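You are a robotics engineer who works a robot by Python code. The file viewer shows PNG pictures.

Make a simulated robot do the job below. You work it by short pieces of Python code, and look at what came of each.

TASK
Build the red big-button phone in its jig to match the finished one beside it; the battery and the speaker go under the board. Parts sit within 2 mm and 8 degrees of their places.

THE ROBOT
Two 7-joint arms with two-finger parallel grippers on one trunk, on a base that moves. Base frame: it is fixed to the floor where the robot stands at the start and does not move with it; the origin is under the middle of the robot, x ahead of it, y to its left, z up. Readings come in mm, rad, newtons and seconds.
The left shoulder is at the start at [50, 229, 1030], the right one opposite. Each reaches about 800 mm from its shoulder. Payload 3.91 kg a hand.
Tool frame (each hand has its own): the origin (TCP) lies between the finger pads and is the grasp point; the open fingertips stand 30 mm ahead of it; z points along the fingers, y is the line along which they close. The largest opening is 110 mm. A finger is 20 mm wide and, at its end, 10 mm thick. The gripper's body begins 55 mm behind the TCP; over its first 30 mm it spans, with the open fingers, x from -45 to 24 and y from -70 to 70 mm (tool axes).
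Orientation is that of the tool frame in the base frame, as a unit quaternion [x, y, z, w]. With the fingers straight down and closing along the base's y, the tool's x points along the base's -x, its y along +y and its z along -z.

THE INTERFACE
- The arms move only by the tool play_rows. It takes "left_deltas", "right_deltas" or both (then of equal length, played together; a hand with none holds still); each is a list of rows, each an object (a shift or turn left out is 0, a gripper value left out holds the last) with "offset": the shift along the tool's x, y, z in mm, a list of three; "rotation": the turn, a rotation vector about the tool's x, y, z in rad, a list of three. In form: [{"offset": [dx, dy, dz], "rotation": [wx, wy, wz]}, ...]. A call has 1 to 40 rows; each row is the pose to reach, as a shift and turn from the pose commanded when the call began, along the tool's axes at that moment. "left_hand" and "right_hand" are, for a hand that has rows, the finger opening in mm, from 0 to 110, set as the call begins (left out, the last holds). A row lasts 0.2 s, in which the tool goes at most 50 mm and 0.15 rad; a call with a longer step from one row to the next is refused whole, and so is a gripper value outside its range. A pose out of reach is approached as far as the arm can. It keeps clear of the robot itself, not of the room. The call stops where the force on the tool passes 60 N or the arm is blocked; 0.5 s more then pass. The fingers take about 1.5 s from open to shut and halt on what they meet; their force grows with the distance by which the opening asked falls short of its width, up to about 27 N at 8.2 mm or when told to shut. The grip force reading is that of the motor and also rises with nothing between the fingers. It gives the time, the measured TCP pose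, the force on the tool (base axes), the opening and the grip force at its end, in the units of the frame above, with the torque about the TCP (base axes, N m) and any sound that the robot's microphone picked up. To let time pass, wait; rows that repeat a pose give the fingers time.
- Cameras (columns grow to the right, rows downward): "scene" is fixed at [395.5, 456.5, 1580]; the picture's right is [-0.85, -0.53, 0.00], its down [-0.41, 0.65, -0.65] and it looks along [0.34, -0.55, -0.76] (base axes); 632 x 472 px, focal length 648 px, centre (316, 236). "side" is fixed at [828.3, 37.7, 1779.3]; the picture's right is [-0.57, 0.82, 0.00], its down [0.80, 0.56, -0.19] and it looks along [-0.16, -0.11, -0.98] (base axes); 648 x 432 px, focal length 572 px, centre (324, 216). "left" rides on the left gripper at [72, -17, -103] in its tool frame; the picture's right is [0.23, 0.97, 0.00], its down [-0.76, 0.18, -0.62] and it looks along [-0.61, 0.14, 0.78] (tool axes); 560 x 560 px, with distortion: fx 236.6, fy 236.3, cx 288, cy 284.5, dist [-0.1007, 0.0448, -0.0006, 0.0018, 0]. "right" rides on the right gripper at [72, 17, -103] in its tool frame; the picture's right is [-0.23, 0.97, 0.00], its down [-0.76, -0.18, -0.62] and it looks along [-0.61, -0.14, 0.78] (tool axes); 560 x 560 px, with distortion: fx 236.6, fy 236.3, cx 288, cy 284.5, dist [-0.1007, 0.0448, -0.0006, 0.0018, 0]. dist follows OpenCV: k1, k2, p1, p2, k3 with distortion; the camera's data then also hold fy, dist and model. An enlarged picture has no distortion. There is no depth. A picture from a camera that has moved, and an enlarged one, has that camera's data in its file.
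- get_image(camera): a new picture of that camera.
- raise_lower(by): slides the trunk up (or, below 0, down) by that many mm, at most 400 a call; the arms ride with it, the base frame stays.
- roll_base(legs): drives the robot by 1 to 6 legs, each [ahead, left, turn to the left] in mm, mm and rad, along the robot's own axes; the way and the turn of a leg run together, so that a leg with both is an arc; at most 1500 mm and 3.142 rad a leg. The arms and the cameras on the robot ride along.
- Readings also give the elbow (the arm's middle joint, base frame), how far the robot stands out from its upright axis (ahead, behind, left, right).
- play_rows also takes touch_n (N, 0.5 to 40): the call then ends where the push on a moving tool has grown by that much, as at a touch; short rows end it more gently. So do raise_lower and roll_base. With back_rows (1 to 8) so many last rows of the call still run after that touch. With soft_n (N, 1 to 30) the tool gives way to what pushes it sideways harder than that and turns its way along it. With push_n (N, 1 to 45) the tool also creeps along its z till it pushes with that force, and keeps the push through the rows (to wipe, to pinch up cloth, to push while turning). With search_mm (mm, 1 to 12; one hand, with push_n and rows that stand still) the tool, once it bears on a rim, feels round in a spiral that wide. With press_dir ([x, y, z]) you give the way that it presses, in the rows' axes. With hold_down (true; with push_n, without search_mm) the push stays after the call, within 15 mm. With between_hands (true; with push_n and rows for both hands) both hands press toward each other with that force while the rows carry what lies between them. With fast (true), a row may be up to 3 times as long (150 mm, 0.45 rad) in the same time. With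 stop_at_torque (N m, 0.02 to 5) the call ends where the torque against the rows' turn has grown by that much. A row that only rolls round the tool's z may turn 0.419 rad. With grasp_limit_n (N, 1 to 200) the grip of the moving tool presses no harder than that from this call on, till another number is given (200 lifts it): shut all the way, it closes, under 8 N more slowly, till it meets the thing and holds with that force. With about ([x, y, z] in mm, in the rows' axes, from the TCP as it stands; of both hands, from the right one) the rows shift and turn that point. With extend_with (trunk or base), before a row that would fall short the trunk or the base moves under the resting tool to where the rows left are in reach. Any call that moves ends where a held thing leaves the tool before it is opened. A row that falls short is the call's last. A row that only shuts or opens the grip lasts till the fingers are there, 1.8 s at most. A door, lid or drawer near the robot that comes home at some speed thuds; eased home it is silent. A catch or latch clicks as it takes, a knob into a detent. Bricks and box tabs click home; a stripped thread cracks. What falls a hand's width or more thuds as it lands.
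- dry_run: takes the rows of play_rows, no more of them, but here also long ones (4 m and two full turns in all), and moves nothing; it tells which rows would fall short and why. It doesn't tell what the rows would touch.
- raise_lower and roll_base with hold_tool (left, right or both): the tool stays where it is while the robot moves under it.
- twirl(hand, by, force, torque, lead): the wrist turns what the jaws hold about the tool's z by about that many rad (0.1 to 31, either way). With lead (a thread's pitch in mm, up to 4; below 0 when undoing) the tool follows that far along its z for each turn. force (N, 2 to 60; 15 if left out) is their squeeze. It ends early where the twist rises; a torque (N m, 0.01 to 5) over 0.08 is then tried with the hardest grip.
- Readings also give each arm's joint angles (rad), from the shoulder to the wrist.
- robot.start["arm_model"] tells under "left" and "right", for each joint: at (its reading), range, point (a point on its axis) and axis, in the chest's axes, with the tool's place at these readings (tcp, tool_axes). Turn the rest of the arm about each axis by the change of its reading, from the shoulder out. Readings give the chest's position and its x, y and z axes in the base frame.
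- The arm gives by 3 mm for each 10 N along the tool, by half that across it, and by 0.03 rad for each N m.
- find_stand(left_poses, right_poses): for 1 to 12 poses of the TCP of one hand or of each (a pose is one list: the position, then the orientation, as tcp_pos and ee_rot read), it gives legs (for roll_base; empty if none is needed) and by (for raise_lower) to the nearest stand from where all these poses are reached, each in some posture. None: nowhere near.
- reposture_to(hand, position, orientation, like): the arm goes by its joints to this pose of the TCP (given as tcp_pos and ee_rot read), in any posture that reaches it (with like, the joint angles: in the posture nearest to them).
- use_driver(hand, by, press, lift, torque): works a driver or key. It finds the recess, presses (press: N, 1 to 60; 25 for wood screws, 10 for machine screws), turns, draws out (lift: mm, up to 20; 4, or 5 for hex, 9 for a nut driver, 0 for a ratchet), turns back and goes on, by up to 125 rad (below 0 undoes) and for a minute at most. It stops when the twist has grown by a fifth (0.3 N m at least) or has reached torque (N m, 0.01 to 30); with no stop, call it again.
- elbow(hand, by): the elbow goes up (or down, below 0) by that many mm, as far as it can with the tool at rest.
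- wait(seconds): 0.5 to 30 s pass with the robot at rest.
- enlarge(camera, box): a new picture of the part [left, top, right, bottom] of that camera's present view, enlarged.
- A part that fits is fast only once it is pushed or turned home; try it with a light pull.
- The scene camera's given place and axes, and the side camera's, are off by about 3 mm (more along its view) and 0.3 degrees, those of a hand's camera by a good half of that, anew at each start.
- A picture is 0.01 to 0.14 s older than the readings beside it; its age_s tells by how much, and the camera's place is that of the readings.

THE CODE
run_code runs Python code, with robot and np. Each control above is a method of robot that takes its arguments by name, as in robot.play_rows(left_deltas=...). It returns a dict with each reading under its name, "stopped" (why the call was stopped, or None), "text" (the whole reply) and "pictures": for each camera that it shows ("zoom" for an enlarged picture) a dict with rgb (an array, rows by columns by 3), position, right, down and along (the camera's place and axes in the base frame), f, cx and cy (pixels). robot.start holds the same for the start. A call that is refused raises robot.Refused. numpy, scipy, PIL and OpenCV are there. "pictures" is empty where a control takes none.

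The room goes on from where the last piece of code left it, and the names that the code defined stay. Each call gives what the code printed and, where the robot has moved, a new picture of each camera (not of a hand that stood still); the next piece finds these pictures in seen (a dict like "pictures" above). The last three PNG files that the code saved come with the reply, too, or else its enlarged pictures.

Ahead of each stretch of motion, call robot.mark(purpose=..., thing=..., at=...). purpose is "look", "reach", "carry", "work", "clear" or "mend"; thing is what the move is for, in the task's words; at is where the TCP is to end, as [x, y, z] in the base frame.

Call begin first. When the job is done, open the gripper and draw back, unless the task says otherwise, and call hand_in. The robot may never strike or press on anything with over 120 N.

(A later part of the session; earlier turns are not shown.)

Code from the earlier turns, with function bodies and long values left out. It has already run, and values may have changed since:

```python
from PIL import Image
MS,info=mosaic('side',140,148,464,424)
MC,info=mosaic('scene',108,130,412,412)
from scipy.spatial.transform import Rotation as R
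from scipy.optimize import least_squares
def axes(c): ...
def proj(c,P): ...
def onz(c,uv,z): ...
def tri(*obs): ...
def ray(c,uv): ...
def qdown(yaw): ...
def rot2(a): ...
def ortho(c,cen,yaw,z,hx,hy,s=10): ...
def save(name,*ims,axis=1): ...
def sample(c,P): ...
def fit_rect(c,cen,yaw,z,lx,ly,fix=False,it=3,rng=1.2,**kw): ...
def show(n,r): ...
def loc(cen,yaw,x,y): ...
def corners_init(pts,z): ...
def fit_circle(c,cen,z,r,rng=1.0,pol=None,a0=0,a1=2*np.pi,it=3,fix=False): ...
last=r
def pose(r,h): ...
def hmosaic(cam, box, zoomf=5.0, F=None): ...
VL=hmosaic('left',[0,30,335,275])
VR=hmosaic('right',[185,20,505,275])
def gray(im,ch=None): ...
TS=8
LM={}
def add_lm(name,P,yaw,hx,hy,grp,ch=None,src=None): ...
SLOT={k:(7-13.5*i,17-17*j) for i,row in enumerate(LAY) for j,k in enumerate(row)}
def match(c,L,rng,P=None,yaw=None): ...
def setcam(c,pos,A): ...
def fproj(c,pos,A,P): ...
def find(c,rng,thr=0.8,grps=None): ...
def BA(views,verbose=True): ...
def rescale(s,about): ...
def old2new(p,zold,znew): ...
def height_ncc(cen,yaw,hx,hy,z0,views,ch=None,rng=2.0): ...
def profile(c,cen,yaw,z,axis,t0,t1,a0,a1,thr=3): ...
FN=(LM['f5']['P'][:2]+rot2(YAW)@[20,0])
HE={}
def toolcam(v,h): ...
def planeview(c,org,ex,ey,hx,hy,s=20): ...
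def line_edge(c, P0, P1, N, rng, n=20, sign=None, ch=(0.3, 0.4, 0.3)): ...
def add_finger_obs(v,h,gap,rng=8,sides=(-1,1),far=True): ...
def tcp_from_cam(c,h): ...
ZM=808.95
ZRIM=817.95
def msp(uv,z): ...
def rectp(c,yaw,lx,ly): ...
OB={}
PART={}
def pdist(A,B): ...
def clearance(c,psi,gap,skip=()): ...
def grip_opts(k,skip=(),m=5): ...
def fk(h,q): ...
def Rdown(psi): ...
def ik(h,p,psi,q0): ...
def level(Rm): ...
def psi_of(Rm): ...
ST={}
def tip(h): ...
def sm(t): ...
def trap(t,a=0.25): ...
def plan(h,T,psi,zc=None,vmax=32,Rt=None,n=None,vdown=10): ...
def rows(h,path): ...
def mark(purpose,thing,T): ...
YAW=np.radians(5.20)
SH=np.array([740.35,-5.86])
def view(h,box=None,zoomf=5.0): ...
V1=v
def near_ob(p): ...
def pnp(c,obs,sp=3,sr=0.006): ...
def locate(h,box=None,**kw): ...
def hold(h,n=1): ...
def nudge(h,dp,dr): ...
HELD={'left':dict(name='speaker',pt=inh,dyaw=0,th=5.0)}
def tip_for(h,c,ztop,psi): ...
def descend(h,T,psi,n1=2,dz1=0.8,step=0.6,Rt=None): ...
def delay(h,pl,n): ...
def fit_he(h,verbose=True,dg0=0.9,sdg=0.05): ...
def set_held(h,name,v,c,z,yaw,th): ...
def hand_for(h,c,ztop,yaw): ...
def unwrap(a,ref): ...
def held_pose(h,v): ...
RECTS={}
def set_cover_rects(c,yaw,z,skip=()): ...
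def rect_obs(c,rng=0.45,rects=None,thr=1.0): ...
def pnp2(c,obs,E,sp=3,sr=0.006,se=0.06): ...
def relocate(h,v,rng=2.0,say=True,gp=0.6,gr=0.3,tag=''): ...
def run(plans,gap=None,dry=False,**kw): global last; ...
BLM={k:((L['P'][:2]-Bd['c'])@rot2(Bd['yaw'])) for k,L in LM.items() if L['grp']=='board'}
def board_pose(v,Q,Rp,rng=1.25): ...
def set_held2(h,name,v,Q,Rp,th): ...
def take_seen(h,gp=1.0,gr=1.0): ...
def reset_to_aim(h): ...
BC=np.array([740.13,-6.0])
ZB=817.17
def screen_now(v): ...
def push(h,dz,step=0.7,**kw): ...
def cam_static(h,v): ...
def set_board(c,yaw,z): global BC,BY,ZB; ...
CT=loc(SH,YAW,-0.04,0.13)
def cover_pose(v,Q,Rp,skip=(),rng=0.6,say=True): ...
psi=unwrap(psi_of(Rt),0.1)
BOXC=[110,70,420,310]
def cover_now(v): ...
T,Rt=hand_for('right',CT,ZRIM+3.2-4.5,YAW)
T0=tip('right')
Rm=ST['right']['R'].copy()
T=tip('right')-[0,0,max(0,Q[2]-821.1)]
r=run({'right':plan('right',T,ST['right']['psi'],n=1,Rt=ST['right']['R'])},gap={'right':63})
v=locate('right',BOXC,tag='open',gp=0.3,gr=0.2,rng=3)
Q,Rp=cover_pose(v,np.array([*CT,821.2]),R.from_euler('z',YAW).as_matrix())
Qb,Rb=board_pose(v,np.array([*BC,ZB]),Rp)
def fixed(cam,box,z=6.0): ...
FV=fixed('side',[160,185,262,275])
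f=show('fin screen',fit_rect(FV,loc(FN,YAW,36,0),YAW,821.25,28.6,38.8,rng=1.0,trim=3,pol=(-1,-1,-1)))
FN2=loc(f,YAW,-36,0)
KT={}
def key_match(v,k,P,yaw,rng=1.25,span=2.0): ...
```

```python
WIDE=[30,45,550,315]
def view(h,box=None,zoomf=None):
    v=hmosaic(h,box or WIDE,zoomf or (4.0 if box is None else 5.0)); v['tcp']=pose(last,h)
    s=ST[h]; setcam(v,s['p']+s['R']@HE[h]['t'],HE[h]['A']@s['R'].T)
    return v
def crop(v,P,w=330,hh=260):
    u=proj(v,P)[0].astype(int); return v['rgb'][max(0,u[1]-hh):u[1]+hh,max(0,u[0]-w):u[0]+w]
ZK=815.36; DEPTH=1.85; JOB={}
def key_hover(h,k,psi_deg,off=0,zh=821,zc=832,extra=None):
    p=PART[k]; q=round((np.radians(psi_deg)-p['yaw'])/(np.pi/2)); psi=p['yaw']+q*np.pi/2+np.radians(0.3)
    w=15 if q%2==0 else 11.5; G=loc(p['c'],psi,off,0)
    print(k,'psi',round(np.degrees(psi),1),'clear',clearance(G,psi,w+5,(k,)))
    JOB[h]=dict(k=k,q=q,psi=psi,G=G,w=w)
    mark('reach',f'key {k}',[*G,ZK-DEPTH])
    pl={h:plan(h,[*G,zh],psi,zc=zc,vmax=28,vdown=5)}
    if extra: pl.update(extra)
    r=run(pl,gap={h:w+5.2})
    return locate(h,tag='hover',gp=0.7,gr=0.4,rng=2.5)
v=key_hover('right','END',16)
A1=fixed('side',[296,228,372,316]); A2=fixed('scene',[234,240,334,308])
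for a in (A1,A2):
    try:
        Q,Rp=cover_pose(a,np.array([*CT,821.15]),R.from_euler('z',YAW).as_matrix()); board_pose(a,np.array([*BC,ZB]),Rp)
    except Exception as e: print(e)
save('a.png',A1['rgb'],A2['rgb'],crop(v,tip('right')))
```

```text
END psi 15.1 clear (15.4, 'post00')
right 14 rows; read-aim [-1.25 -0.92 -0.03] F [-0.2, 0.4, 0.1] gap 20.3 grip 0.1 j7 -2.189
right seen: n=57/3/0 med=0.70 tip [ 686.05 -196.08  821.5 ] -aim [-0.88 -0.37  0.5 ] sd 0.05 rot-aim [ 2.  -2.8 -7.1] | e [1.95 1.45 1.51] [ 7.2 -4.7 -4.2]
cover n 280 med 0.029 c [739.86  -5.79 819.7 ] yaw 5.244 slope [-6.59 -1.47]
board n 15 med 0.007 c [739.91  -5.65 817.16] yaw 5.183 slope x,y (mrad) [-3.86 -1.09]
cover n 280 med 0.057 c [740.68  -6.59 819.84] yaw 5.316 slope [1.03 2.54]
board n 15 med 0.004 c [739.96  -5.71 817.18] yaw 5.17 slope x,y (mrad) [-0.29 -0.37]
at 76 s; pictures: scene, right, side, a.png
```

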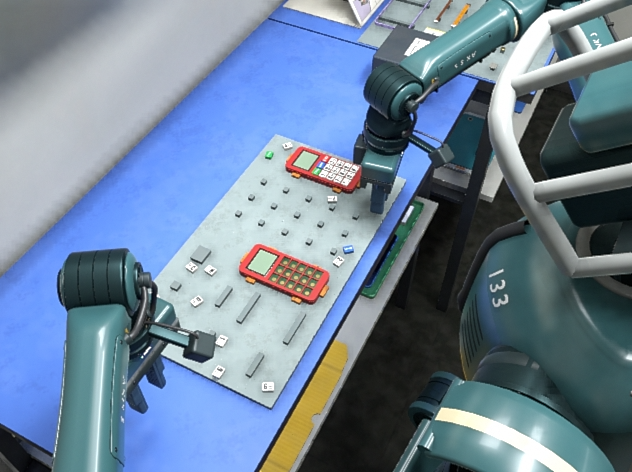

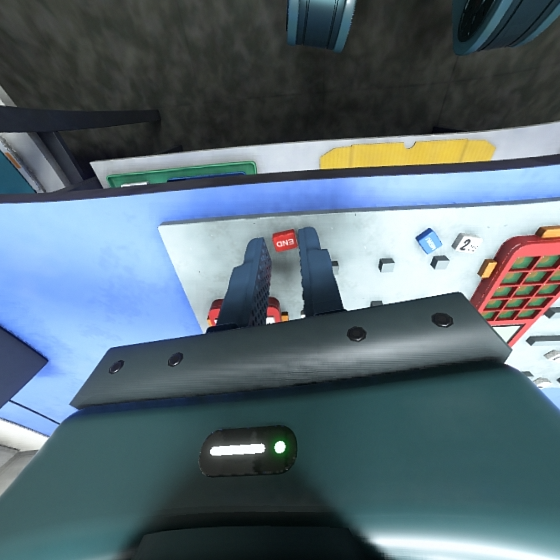

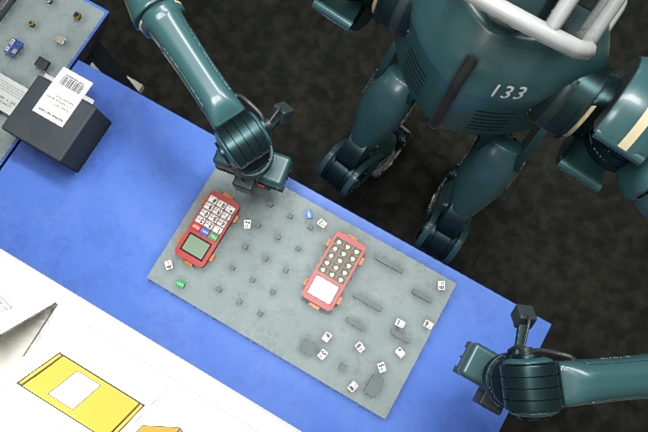

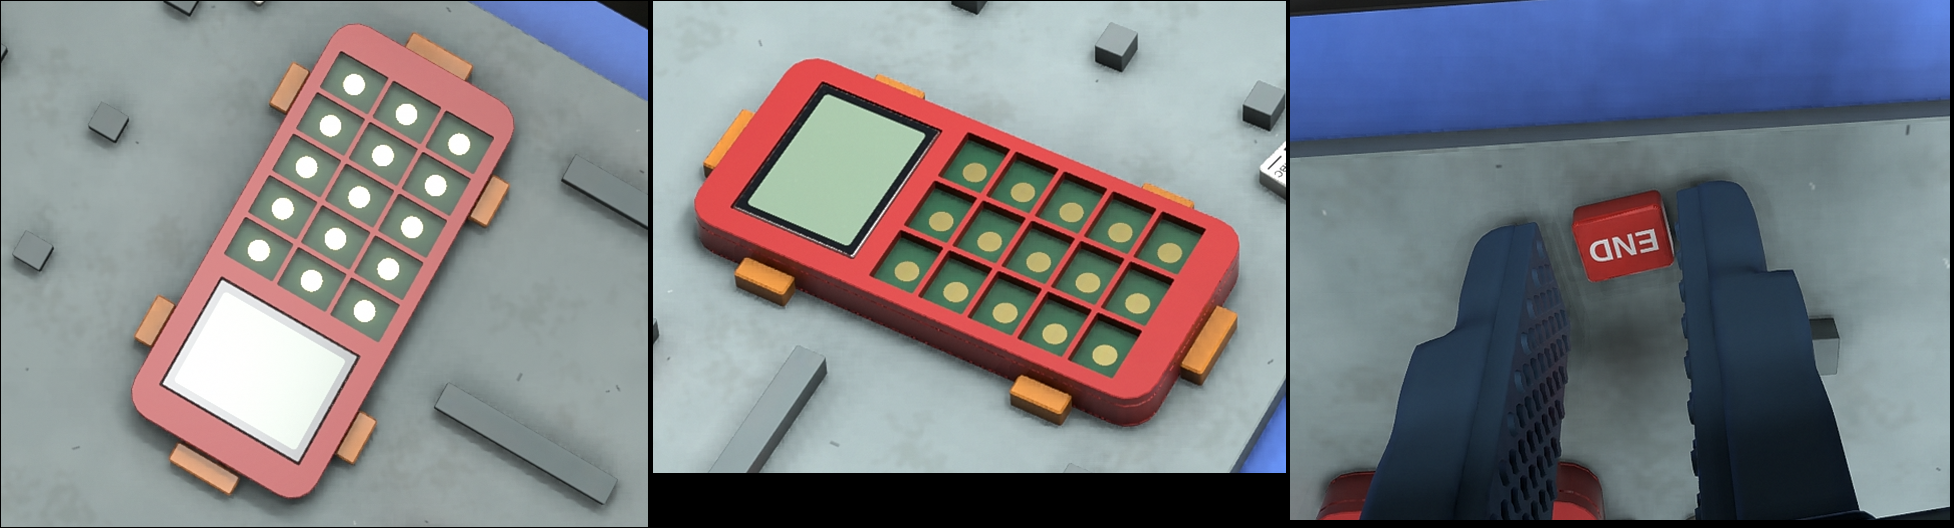

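```python
PLACED={}
def phone_fit(views,Q,Rp,free=(0,1,2,3,4,5),rng=0.6,say=True):
    free=list(free)
    for it in range(2):
        yw=np.arctan2(Rp[1,0],Rp[0,0]); O=[];Dd=[];NL=[];PO=[];PD=[];PL=[]
        for v in views:
            rs={k:dict(l=SLOT[k],lx=12.19,ly=15.68,trim=2,n=4) for k in SLOT if k not in PLACED}; rs['w']=dict(l=(36,0),lx=34.8,ly=44.8,trim=3,n=10)
            for k,q in rs.items():
                P=Q+Rp@[*q['l'],0]; q.update(c=P[:2],yaw=yw,z=P[2],pol=(1,-.2,-.2) if k!='w' else (1,-.5,-.5))
                for e in rect_obs(v,rng=rng if it==0 else .4,rects={k:q}):
                    n=np.round(e[2:4]@rot2(yw)); o,d=ray(v,e[:2]); O.append(o); Dd.append(d); NL.append((*n,n@q['l']+(q['lx'] if n[0] else q['ly'])/2))
            for k,l in PLACED.items():
                m=match(v,KT[k],0.75,P=Q+Rp@l[:3],yaw=yw+l[3])
                if m and m[1]>.9: o,d=ray(v,m[0]); PO.append(o); PD.append(d); PL.append(l[:3])
        O,Dd,NL,PO,PD,PL=[np.array(a,float).reshape(-1,3) for a in (O,Dd,NL,PO,PD,PL)]
        def full(x): y=np.zeros(6); y[free]=x; return y
        def res(x):
            x=full(x); R2=R.from_rotvec(x[3:]/100).as_matrix()@Rp; o=(O-Q-x[:3])@R2; d=Dd@R2
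            L=o[:,:2]+d[:,:2]*(-o[:,2]/d[:,2])[:,None]; o=(PO-Q-x[:3])@R2; d=PD@R2
            K=o[:,:2]+d[:,:2]*((PL[:,2]-o[:,2])/d[:,2])[:,None]
            return np.r_[((L*NL[:,:2]).sum(1)-NL[:,2])/.05,(K-PL[:,:2]).ravel()/.02]
        s=least_squares(res,np.zeros(len(free)),loss='cauchy',f_scale=2); x=full(s.x); Q=Q+x[:3]; Rp=R.from_rotvec(x[3:]/100).as_matrix()@Rp
    med=np.median(abs(s.fun))*.05
    if say: print('phone n',len(O),len(PO),'med',round(med,3),'c',Q,'yaw',round(np.degrees(np.arctan2(Rp[1,0],Rp[0,0])),3),'slope',Rp[2,:2]*1000)
    return Q,Rp,len(O),len(PO),med
PQ,PR=phone_fit([A1,A2],np.array([*CT,821.15]),R.from_euler('z',YAW).as_matrix())[:2]
for a in (A1,A2): phone_fit([a],PQ,PR,free=(0,1,5))
FC=fixed('scene',[280,140,372,200])
print('finished cover'); _p=dict(PLACED); PLACED.update({k:np.array([*SLOT[k],2.55,0]) for k in SLOT}); phone_fit([FV,FC],np.array([*FN2,821.2]),R.from_euler('z',YAW).as_matrix()); PLACED.clear()
A3=fixed('side',[335,245,440,345]); o=ortho(A3,(735,75),YAW,815.9,75,50,8); save('a.png',o)
```

```text
phone n 560 0 med 0.047 c [740.02  -5.73 821.28] yaw 5.235 slope [-1.8   5.96]
phone n 280 0 med 0.035 c [740.01  -5.73 821.28] yaw 5.236 slope [-1.8   5.96]
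phone n 280 0 med 0.067 c [740.04  -5.72 821.28] yaw 5.233 slope [-1.8   5.96]
finished cover
phone n 80 30 med 0.067 c [ 804.22 -223.01  821.19] yaw 5.198 slope [-0.52  1.89]
at 76 s; pictures: a.png
```

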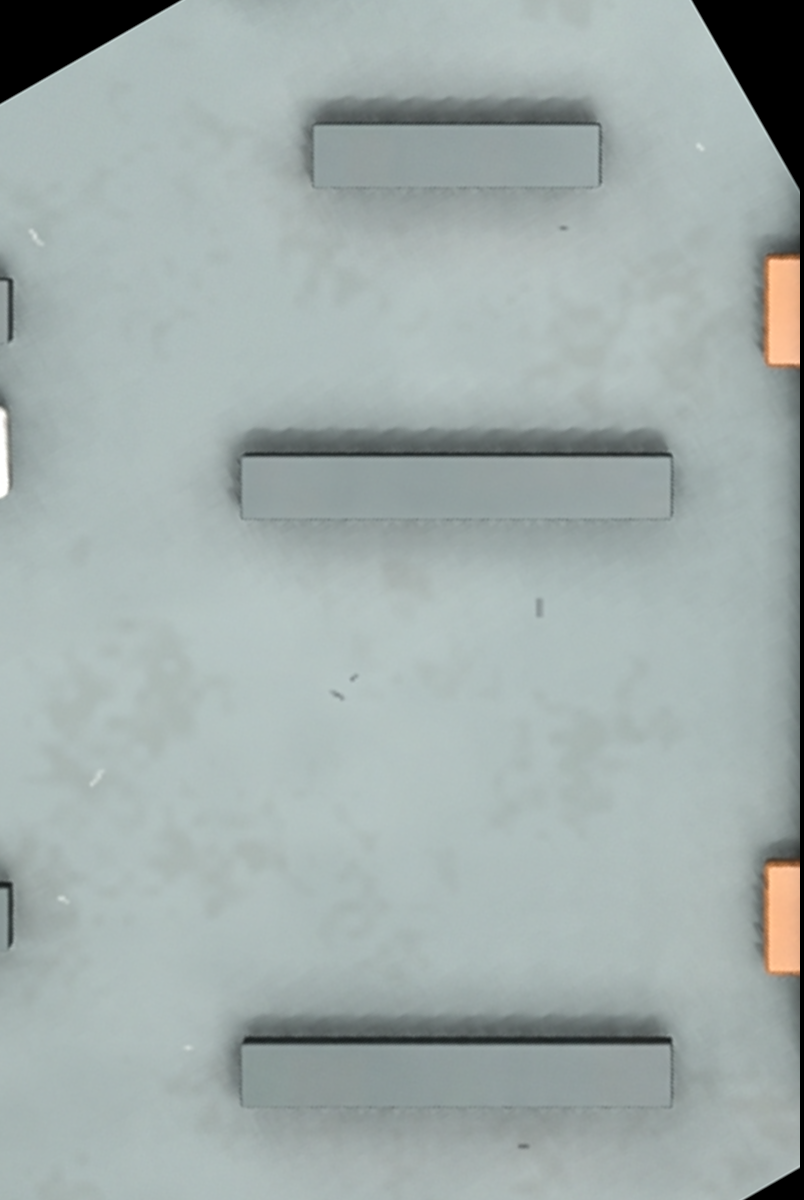

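```python
for n,(x,ly) in {'bar1':(55.6,36),'bar2':(14.2,54),'bar3':(-59.3,54)}.items(): OB[n]=(rectp(loc((735,75),YAW,x,-7.1),YAW,8.2,ly),815.95)
OB['shell']=(rectp(SH,YAW,126,58),823.8)
for k,L in LM.items():
    if L['grp']=='mat':
        e=[np.linalg.norm(onz(c,c['obs'][k],ZM)-L['P']) for c in (MC,VL,VR,V1) if k in c['obs']]
        L['sig']=float(np.clip(np.sqrt(np.mean(np.square(e)))*1.3,0.045,0.25)) if len(e)>=2 else 0.25
def phone_R(yaw): return R.from_euler('z',yaw).as_matrix()@R.from_rotvec([0,0.003,0]).as_matrix()
def set_phone(Q,Rp):
    global PQ,PR,PYAW
    PQ=np.array(Q,float); PR=Rp; PYAW=np.arctan2(Rp[1,0],Rp[0,0]); RECTS.clear()
    for k,(x,y) in SLOT.items():
        P=PQ+PR@[x,y,0]
        if k not in PLACED: RECTS['h'+k]=dict(c=P[:2],yaw=PYAW,z=P[2],lx=12.19,ly=15.68,trim=2,n=4,pol=(1,-.2,-.2))
        else:
            L=dict(KT[k]); L['P']=PQ+PR@PLACED[k][:3]; L['yaw']=PYAW+PLACED[k][3]; L['sig']=0.03; LM['p'+k]=L
    P=PQ+PR@[36,0,0]; RECTS['w']=dict(c=P[:2],yaw=PYAW,z=P[2],lx=34.8,ly=44.8,trim=3,n=10,pol=(1,-.5,-.5))
set_phone([740.02,-5.73,821.15],phone_R(np.radians(5.235)))
def key_grip(h):
    J=JOB[h]; k=J['k']; T=[*J['G'],ZK-DEPTH]
    nudge(h,np.array([0,0,0.2]),np.zeros(3))
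    r=run({h:plan(h,T,J['psi'],n=4)})
    v=locate(h,tag='down',gp=0.55,gr=0.3)
    if abs(v['tip'][2]-T[2])>1.0 or np.linalg.norm(v['tip'][:2]-J['G'])>1.5: print('CHECK'); return None
    LM['k'+k]['on']=False
    r=run({h:plan(h,T,J['psi'],n=1)},gap={h:0},grasp_limit_n=9)
    v=locate(h,tag='close',gp=0.4,gr=0.3)
    p,Rm=v['tool']; yaw=psi_of(Rm)-J['q']*np.pi/2
    m=key_match(v,k,[*PART[k]['c'],ZK],yaw,rng=1.75); print('key ncc',round(m[2],3),'yaw vs pads',round(np.degrees((m[1]-yaw+np.pi)%(2*np.pi)-np.pi),2),'moved',m[0][:2]-PART[k]['c'])
    HELD[h]=dict(name=k,pt=(m[0]-p)@Rm,Rrel=Rdown(0).T@R.from_euler('z',-J['q']*np.pi/2).as_matrix(),th=6.4)
    print('in hand',HELD[h]['pt'],'depth',round(30-HELD[h]['pt'][2],2)); OB.pop(k,None)
    return v
v=key_grip('right'); save('a.png',crop(v,tip('right')))
```

```text
right 4 rows; read-aim [ 0.33 -0.18 -0.48] F [0.6, -0.8, 0.2] gap 20.3 grip 0.1 j7 -2.196
right seen: n=50/3/100 med=0.44 tip [ 686.96 -195.45  813.53] -aim [0.03 0.25 0.02] sd 0.03 rot-aim [1.6 0.6 1.9] | e [2.29 1.78 1.58] [ 7.6 -2.4  2. ]
right 1 rows; read-aim [ 0.35 -0.06 -0.43] F [1.0, 0.2, -0.9] gap 14.5 grip 8.0 j7 -2.194
right seen: n=54/2/99 med=0.56 tip [ 686.98 -195.49  813.42] -aim [ 0.05  0.21 -0.09] sd 0.03 rot-aim [1.4 0.7 1.8] | e [2.34 1.85 1.47] [ 7.9 -2.1  2.4]
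key ncc 0.954 yaw vs pads -0.18 moved [0.16 0.16]
in hand [-0.09 -0.07 28.06] depth 1.94
at 78 s; pictures: scene, right, side, a.png
```

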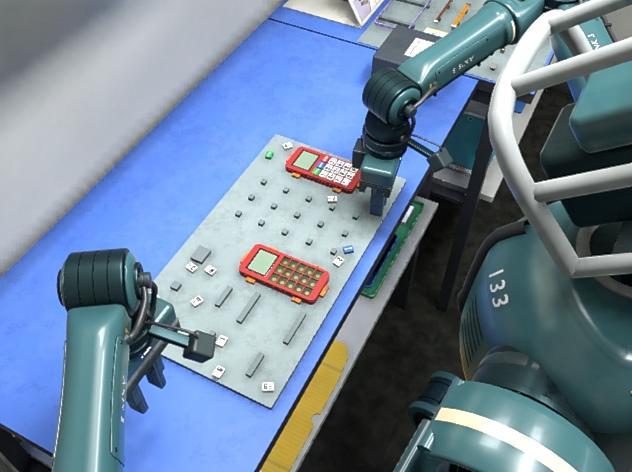

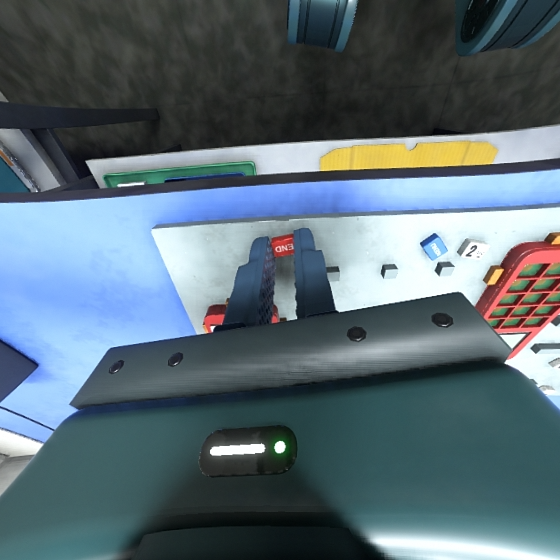

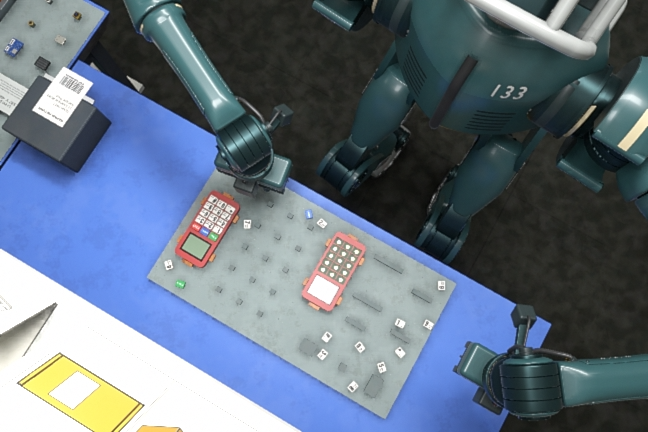

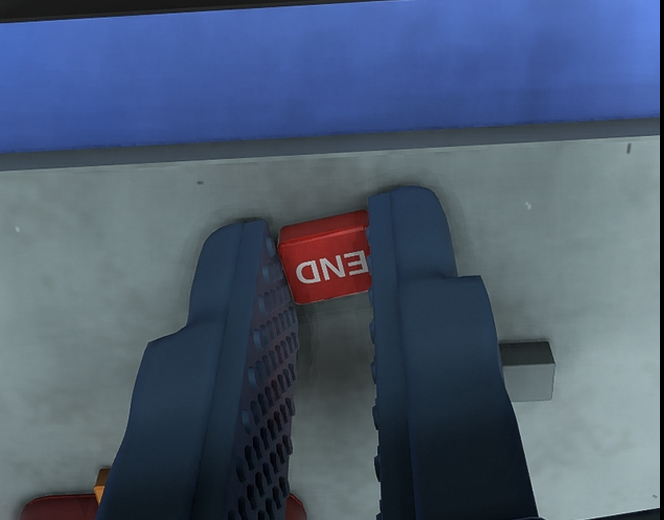

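```python
def slot(k): return PQ+PR@[*SLOT[k],0]
def key_now(h,v,say=True):
    k=HELD[h]['name']; Q,yw,Rp=held_pose(h,v); m=key_match(v,k,Q,yw,rng=1.0)
    if m is None or m[2]<0.7: print('key not seen where expected',m); return None
    off=(m[0][:2]-slot(k)[:2])@rot2(PYAW); dz=Q[2]-slot(k)[2]
    if say: print(f'key {k}: off',off,'top over cover',round(dz,2),'yaw',round(np.degrees((m[1]-PYAW+np.pi)%(2*np.pi)-np.pi),2),'slip',((m[0]-Q)[:2]),'ncc',round(m[2],3))
    return off,dz,m
def key_carry(h,psi_deg,prior=None,gp=0.65,zc=834):
    k=HELD[h]['name']; S0=slot(k)
    T,Rt=hand_for(h,S0,S0[2]+6.4+1.7,PYAW); psi=unwrap(psi_of(Rt),np.radians(psi_deg)); assert abs(psi-np.radians(psi_deg))<.2
    JOB[h]['psi2']=psi
    if prior is not None: nudge(h,np.r_[np.array(prior[:2])-ST[h]['ep'][:2],0],np.zeros(3))
    mark('carry',f'key {k}',T-[0,0,5.5])
    r=run({h:plan(h,T,psi,zc=zc,Rt=Rt,vmax=26,vdown=3.5)})
    v=locate(h,tag='carry',gp=gp,gr=0.4,rng=2.5); key_now(h,v); return v
def key_insert(h,top=3.2,dz1=0.3):
    k=HELD[h]['name']; S0=slot(k); T,Rt=hand_for(h,S0,S0[2]+top,PYAW)
    r=run({h:descend(h,T,JOB[h]['psi2'],n1=2,dz1=dz1,step=0.6,Rt=Rt)},touch_n=2.0)
    v=locate(h,tag='insert',gp=0,gr=0.3); return v,key_now(h,v)
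v=key_carry('right',5,prior=(2.8,1.85),gp=0.5); save('a.png',crop(v,tip('right'),420,330))
```

```text
right 15 rows; read-aim [1.45 2.16 0.49] F [0.1, 0.4, 0.2] gap 14.5 grip 7.4 j7 -1.897
right seen: n=134/11/253 med=0.39 tip [748.63 -20.9  827.89] -aim [0.19 1.06 0.6 ] sd 0.01 rot-aim [-2.1 -0.4  1.8] | e [2.98 2.97 2.13] [ 4.8 -3.   2.9]
key END: off [0.29 1.04] top over cover 8.7 yaw -0.16 slip [0. 0.] ncc 0.965
at 81 s; pictures: scene, right, side, a.png
```

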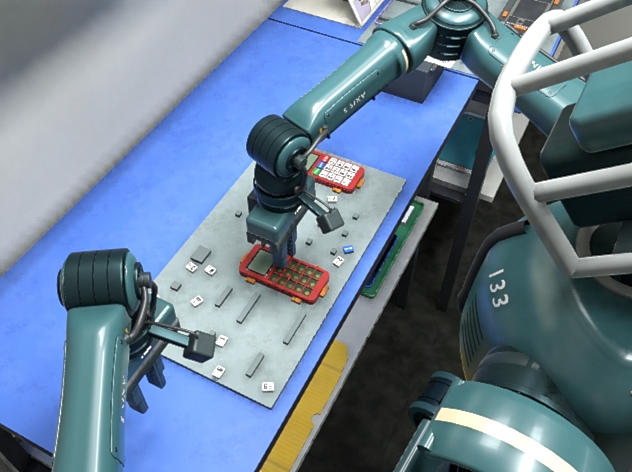

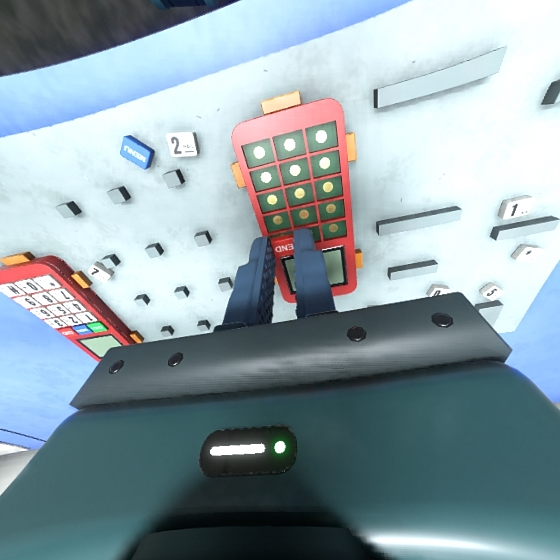

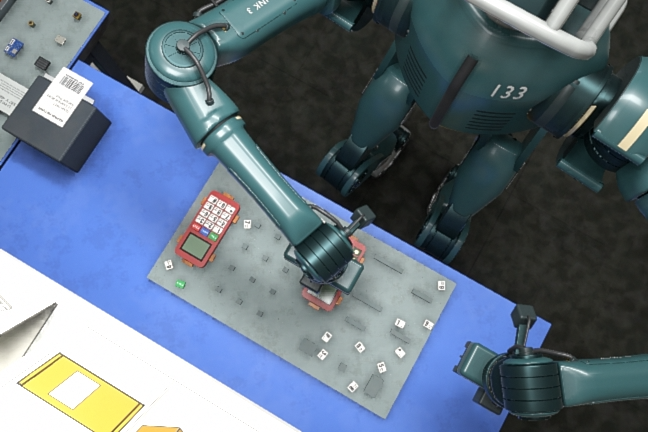

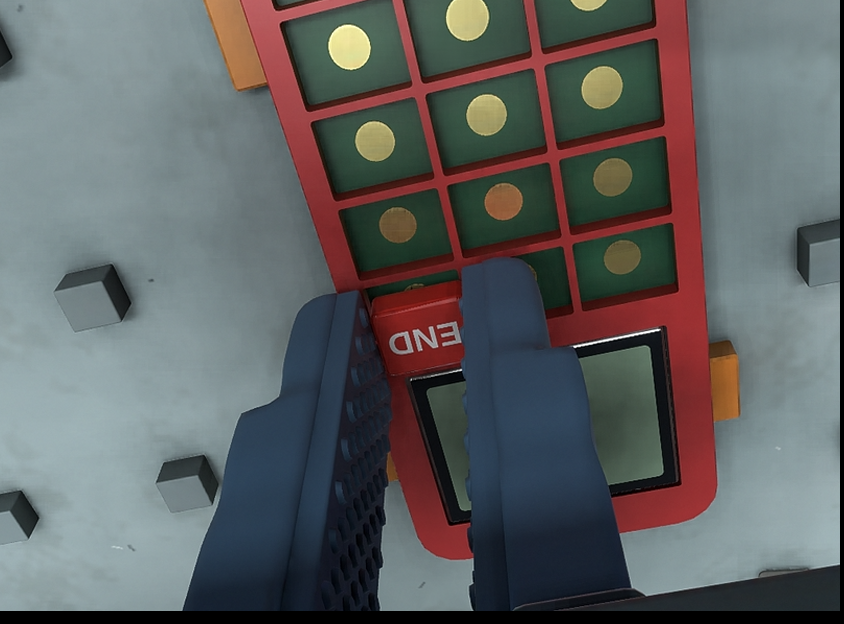

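```python
v,res=key_insert('right'); save('a.png',crop(v,tip('right'),420,330))
```

```text
right 11 rows; read-aim [-0.33  0.55  1.43] F [0.2, 0.8, 0.9] gap 14.5 grip 7.7 j7 -1.894
right seen: n=129/10/242 med=0.37 tip [748.34 -22.18 823.24] -aim [-0.1  -0.22  0.86] sd 0.01 rot-aim [-1.7 -0.5  1.6] | e [2.77 2.24 2.69] [ 4.4 -3.3  3.4]
key END: off [-0.12 -0.2 ] top over cover 4.06 yaw -0.16 slip [0. 0.] ncc 0.965
at 84 s; pictures: scene, right, side, a.png
```

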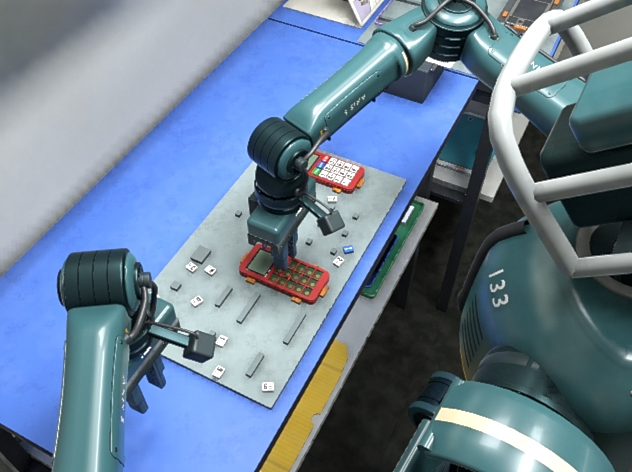

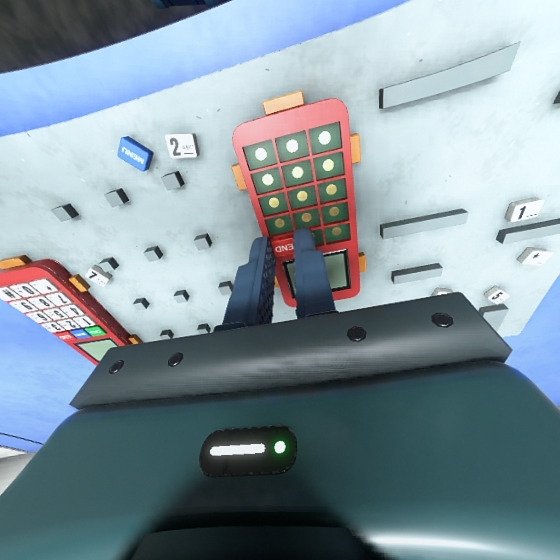

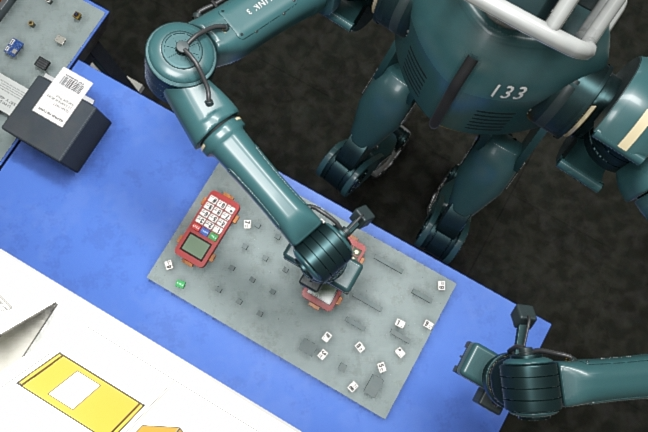

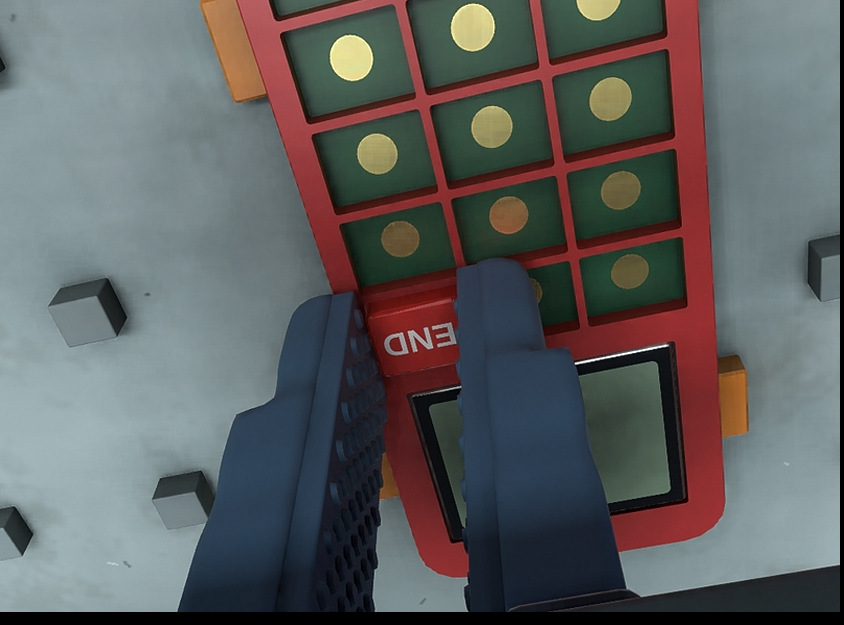

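```python
def key_press(h,dz=3.2,tn=9):
    k=HELD[h]['name']; mark('work',f'key {k}',tip(h)-[0,0,1])
    r=push(h,-dz,step=0.8,touch_n=tn)
    if not r['stopped']: reset_to_aim(h)
    v=locate(h,tag='press',gp=0,gr=0,rng=3); return v,key_now(h,v),'snap' in r['text']
v,res,sn=key_press('right'); save('a.png',crop(v,tip('right'),420,330))
```

```text
right 4 rows; read-aim [-0.37 -1.26  2.66] F [0.0, -0.3, 6.4] gap 14.6 grip 8.2 j7 -1.894
right seen: n=122/9/242 med=0.34 tip [748.35 -22.08 822.11] -aim [-0.1  -0.1   2.92] sd 0.01 rot-aim [-0.8 -1.8  1. ] | e [2.74 2.33 4.75] [ 4.8 -4.7  3.3]
key END: off [-0.03 -0.13] top over cover 2.92 yaw 0.06 slip [ 0.08 -0.02] ncc 0.957
at 85 s; pictures: scene, side, a.png
```

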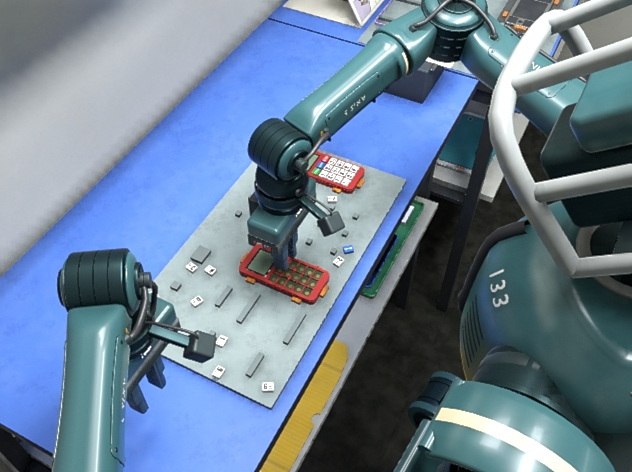

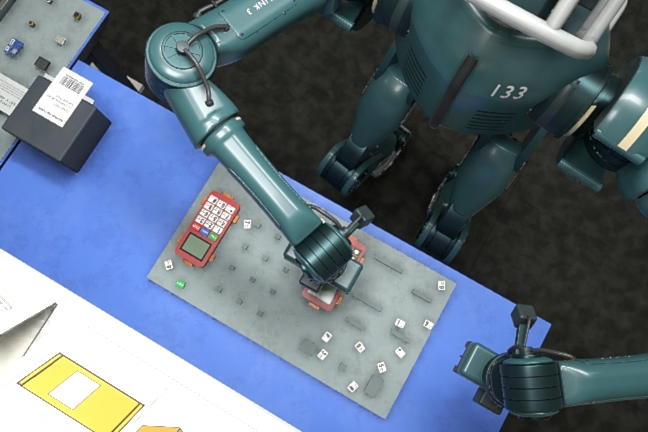

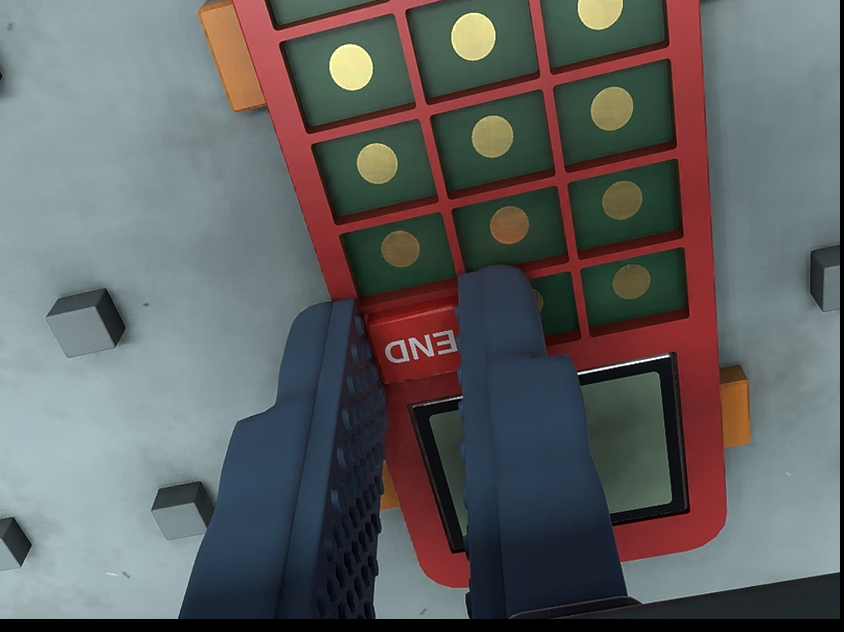

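```python
v,res,sn=key_press('right',1.6); save('a.png',crop(v,tip('right'),420,330))
```

```text
right 2 rows; read-aim [-0.5  -1.01  3.04] F [-1.0, 0.4, 7.4] gap 14.6 grip 7.3 j7 -1.895
right seen: n=38/2/244 med=0.30 tip [748.54 -22.04 821.28] -aim [ 0.09 -0.06  3.69] sd 0.02 rot-aim [-0.1 -0.1  1.8] | e [2.97 2.35 5.52] [ 5.4 -3.1  4.1]
key END: off [ 0.45 -0.2 ] top over cover 2.09 yaw -0.03 slip [ 0.37 -0.08] ncc 0.965
at 86 s; pictures: scene, side, a.png
```

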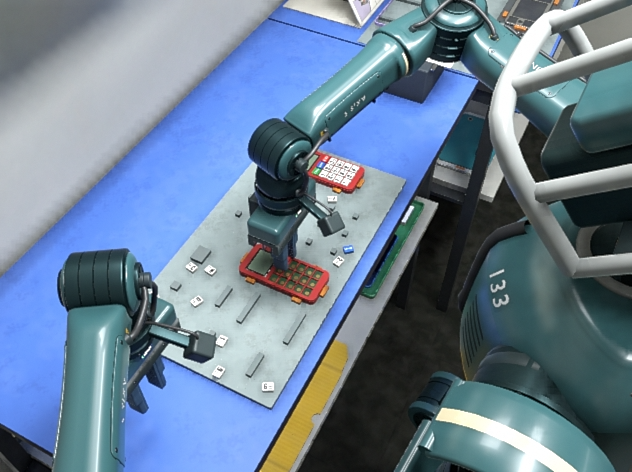

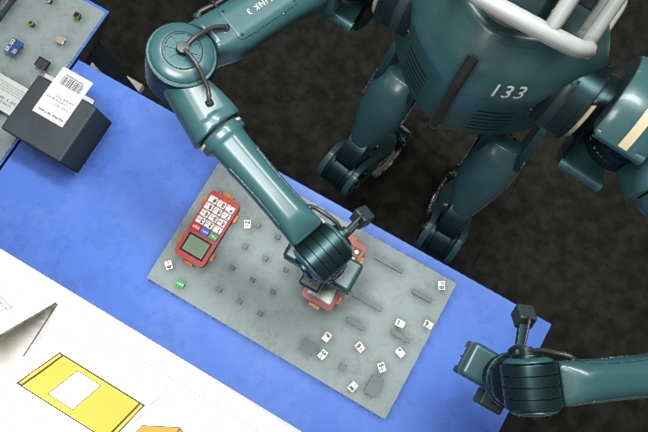

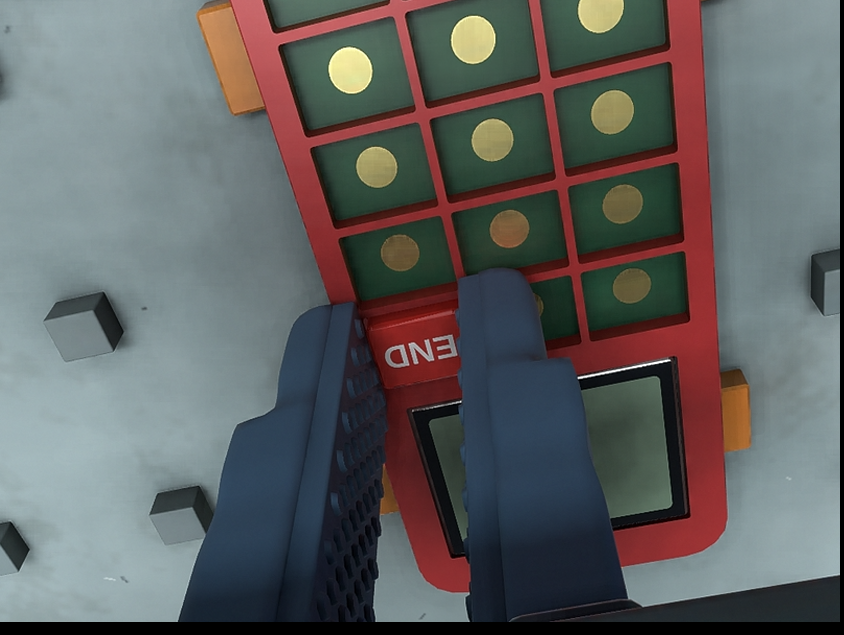

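```python
def key_seated(v,k,zs=None):
    # position on the assumption of the home height, and the height that would put it on the hole's centre
    S0=slot(k); m=key_match(v,k,[S0[0],S0[1],S0[2]+2.5],PYAW,rng=1.75)
    print(f'  {k} if home: off',(m[0][:2]-S0[:2])@rot2(PYAW),'ncc',round(m[2],3)); return m
def finger_press(h,k,depth=5.2,tn=14):
    S0=slot(k); psi=ST[h]['psi']; Rm=Rdown(JOB[h]['psi2'])
    mark('work',f'key {k}',S0+[0,0,2.5])
    T0=tip(h); zs=np.arange(S0[2]+4.8,S0[2]+2.5-depth-.01,-0.9)
    path=[(T0,ST[h]['R'].copy())]+[(np.array([S0[0],S0[1],z]),Rm) for z in zs]
    r=run({h:(path,psi)},gap={h:3},touch_n=tn)
    if not r['stopped']: reset_to_aim(h)
    return r
T0=tip('right'); Rm=ST['right']['R'].copy(); z1=slot('END')[2]+5.6
r=run({'right':([(np.array([T0[0],T0[1],z]),Rm) for z in (T0[2]+3.5,T0[2]+4.2,(T0[2]+4.2+z1)/2,z1)],ST['right']['psi'])},gap={'right':19.5})
v=locate('right',tag='open',gp=0.5,gr=0.3); key_seated(v,'END'); a1=crop(v,tip('right'),420,330)
r=finger_press('right','END'); print(r['right_force'])
v=locate('right',tag='press',gp=0,gr=0,rng=3); save('a.png',a1,crop(v,tip('right')+[0,0,5],420,330))
```

```text
right 4 rows; read-aim [ 0.97 -0.82 -0.11] F [0.0, 0.5, 0.3] gap 19.7 grip 0.1 j7 -1.895
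right seen: n=142/11/248 med=0.46 tip [748.33 -22.72 826.99] -aim [-0.12 -0.74  0.26] sd 0.01 rot-aim [ 1.3 -3.4  3. ] | e [2.67 1.63 2.09] [ 6.8 -6.4  5.4]
  END if home: off [ 0.44 -0.14] ncc 0.976
  !! far from aim
right 10 rows; read-aim [-1.18  0.45  4.6 ] F [-0.3, -3.1, 10.8] gap 1.7 grip 0.0 j7 -1.883
  >>  ['heard: snap']
[-0.3, -3.1, 10.8]
right seen: n=24/2/239 med=0.33 tip [748.51 -22.72 823.13] -aim [-0.03 -0.7   4.41] sd 0.03 rot-aim [ 2.1  0.5 -5.8] | e [2.76 1.26 6.36] [ 8.1 -3.4 -2.5]
at 90 s; pictures: scene, right, side, a.png
```

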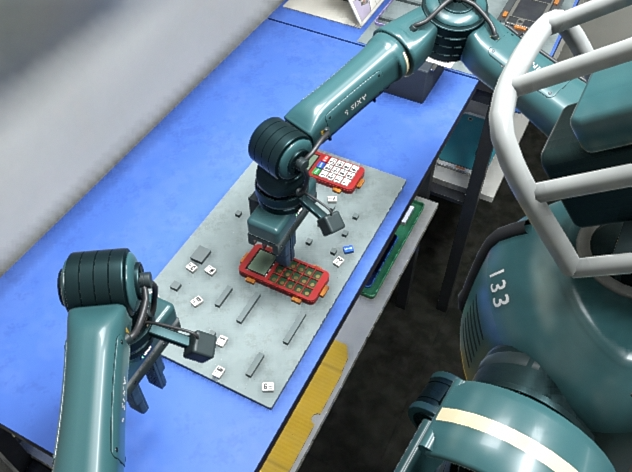

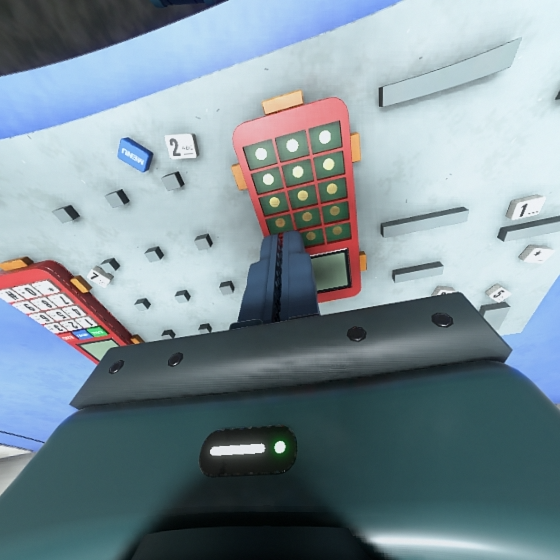

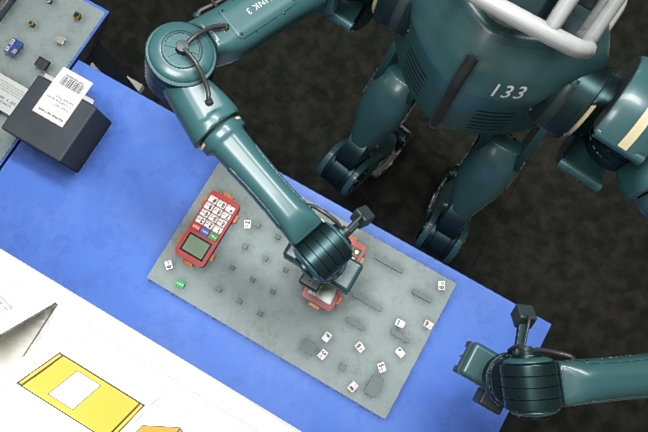

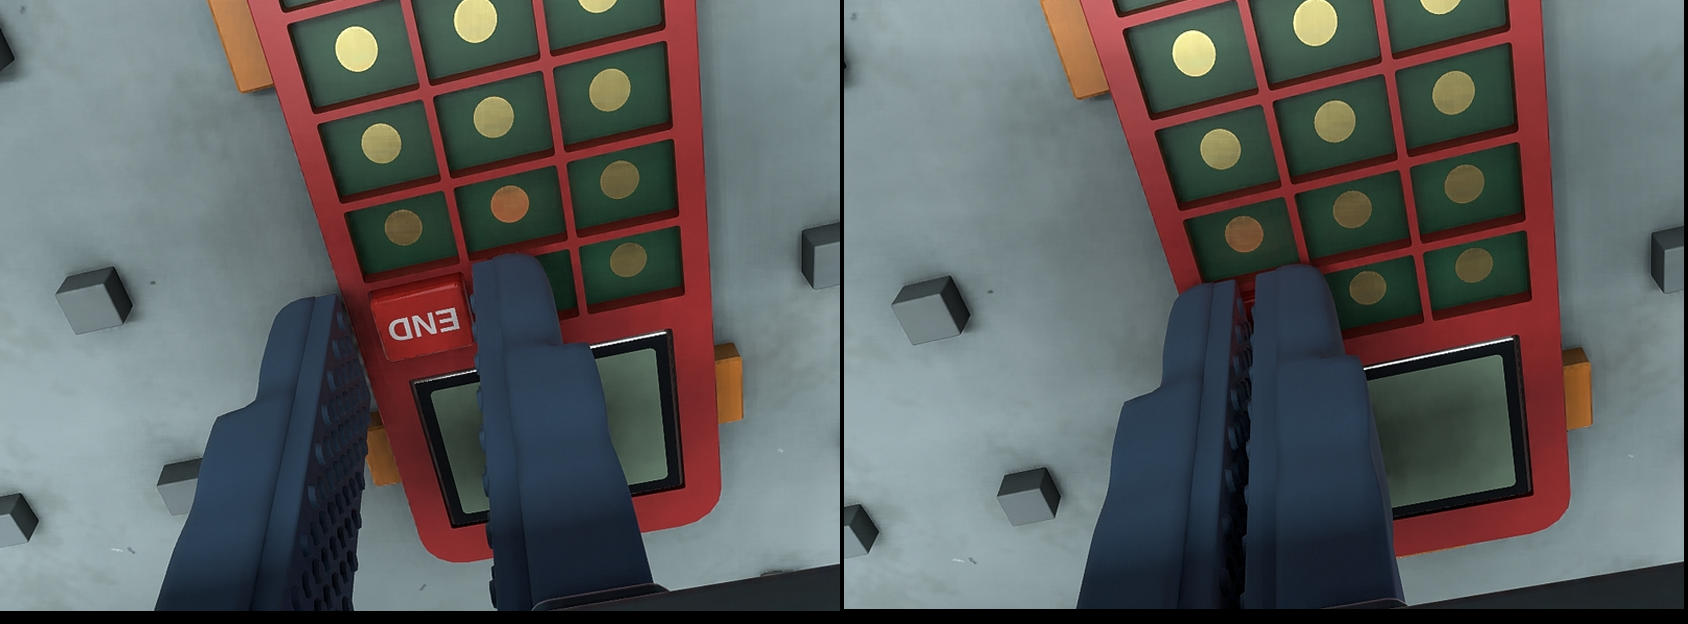

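```python
def lift_off(h,z=826.5):
    T0=tip(h); Rm=ST[h]['R'].copy(); mark('clear','key',[T0[0],T0[1],z])
    return run({h:([(np.array([T0[0],T0[1],zz]),Rm) for zz in ((T0[2]+z)/2,z)],ST[h]['psi'])})
def survey(newk=None,hv=None,show_=True):
    """phone pose and newly placed key from the fixed cameras, where they are not hidden"""
    A1=fixed('side',[296,228,372,316]); A2=fixed('scene',[234,240,334,308]); good=[]
    if newk: PLACED[newk]=np.array([*SLOT[newk],2.5,0])
    saved=PLACED.get(newk)
    for a in (A1,A2):
        try:
            if newk: PLACED[newk]=np.array([*SLOT[newk],500,0])
            Q,Rp,n,npt,med=phone_fit([a],PQ,PR,free=(0,1,5),say=False); nexp=40+16*(15-len(PLACED))
            if n>0.6*nexp and (npt>=0.6*(len(PLACED)-1)) and med<0.12: good.append(a)
        except Exception as e: pass
    if good:
        Q,Rp=phone_fit(good,PQ,PR,free=(0,1,5))[:2]
    else: Q,Rp=PQ,PR; print('phone hidden')
    if newk:
        yw=np.arctan2(Rp[1,0],Rp[0,0]); obs=[]; ys=[]
        for a in [A1,A2]+([hv] if hv is not None else []):
            m=key_match(a,newk,Q+Rp@saved[:3],yw,rng=1.5)
            if m and m[2]>.9: obs.append((a,proj(a,m[0])[0])); ys.append(m[1]-yw)
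        if len(obs)>=2: P,e=tri(*obs)
        elif obs: P=onz(*obs[0],(Q+Rp@saved[:3])[2]); e='one view'
        else: P=Q+Rp@saved[:3]; e='unseen'
        l=(P-Q)@Rp; PLACED[newk]=np.r_[l,np.mean(ys) if ys else 0]
        print(f'placed {newk}: off',l[:2]-SLOT[newk],'top z',round(P[2],2),'over cover',round(l[2],2),'yaw',round(np.degrees(PLACED[newk][3]),2),e)
    set_phone(Q,Rp); return A1,A2
DEPTH=1.6
lift_off('right')
v=key_hover('right','CALL',17.5,zc=834)
A1,A2=survey('END',v); save('a.png',A2['rgb'],crop(v,tip('right')))
```

```text
right 2 rows; read-aim [ 0.77 -0.61 -0.83] F [-0.4, 0.9, -0.7] gap 2.0 grip 0.0 j7 -1.887
CALL psi 17.7 clear (9.5, '4')
right 15 rows; read-aim [ 0.9  -1.24  0.97] F [-0.1, -0.8, 0.0] gap 19.8 grip 0.1 j7 -2.845
right seen: n=34/2/0 med=0.27 tip [ 905.47 -205.58  820.93] -aim [-0.04 -0.88 -0.07] sd 0.06 rot-aim [ 0.2  3.4 -6. ] | e [2.84 1.13 1.89] [ 6.2 -0.5 -2.8]
phone n 528 0 med 0.052 c [740.09  -5.51 821.15] yaw 5.166 slope [-3.  0.]
placed END: off [-0.09 -0.03] top z 823.73 over cover 2.6 yaw 0.17 [0. 0.]
at 94 s; pictures: scene, right, side, a.png
```

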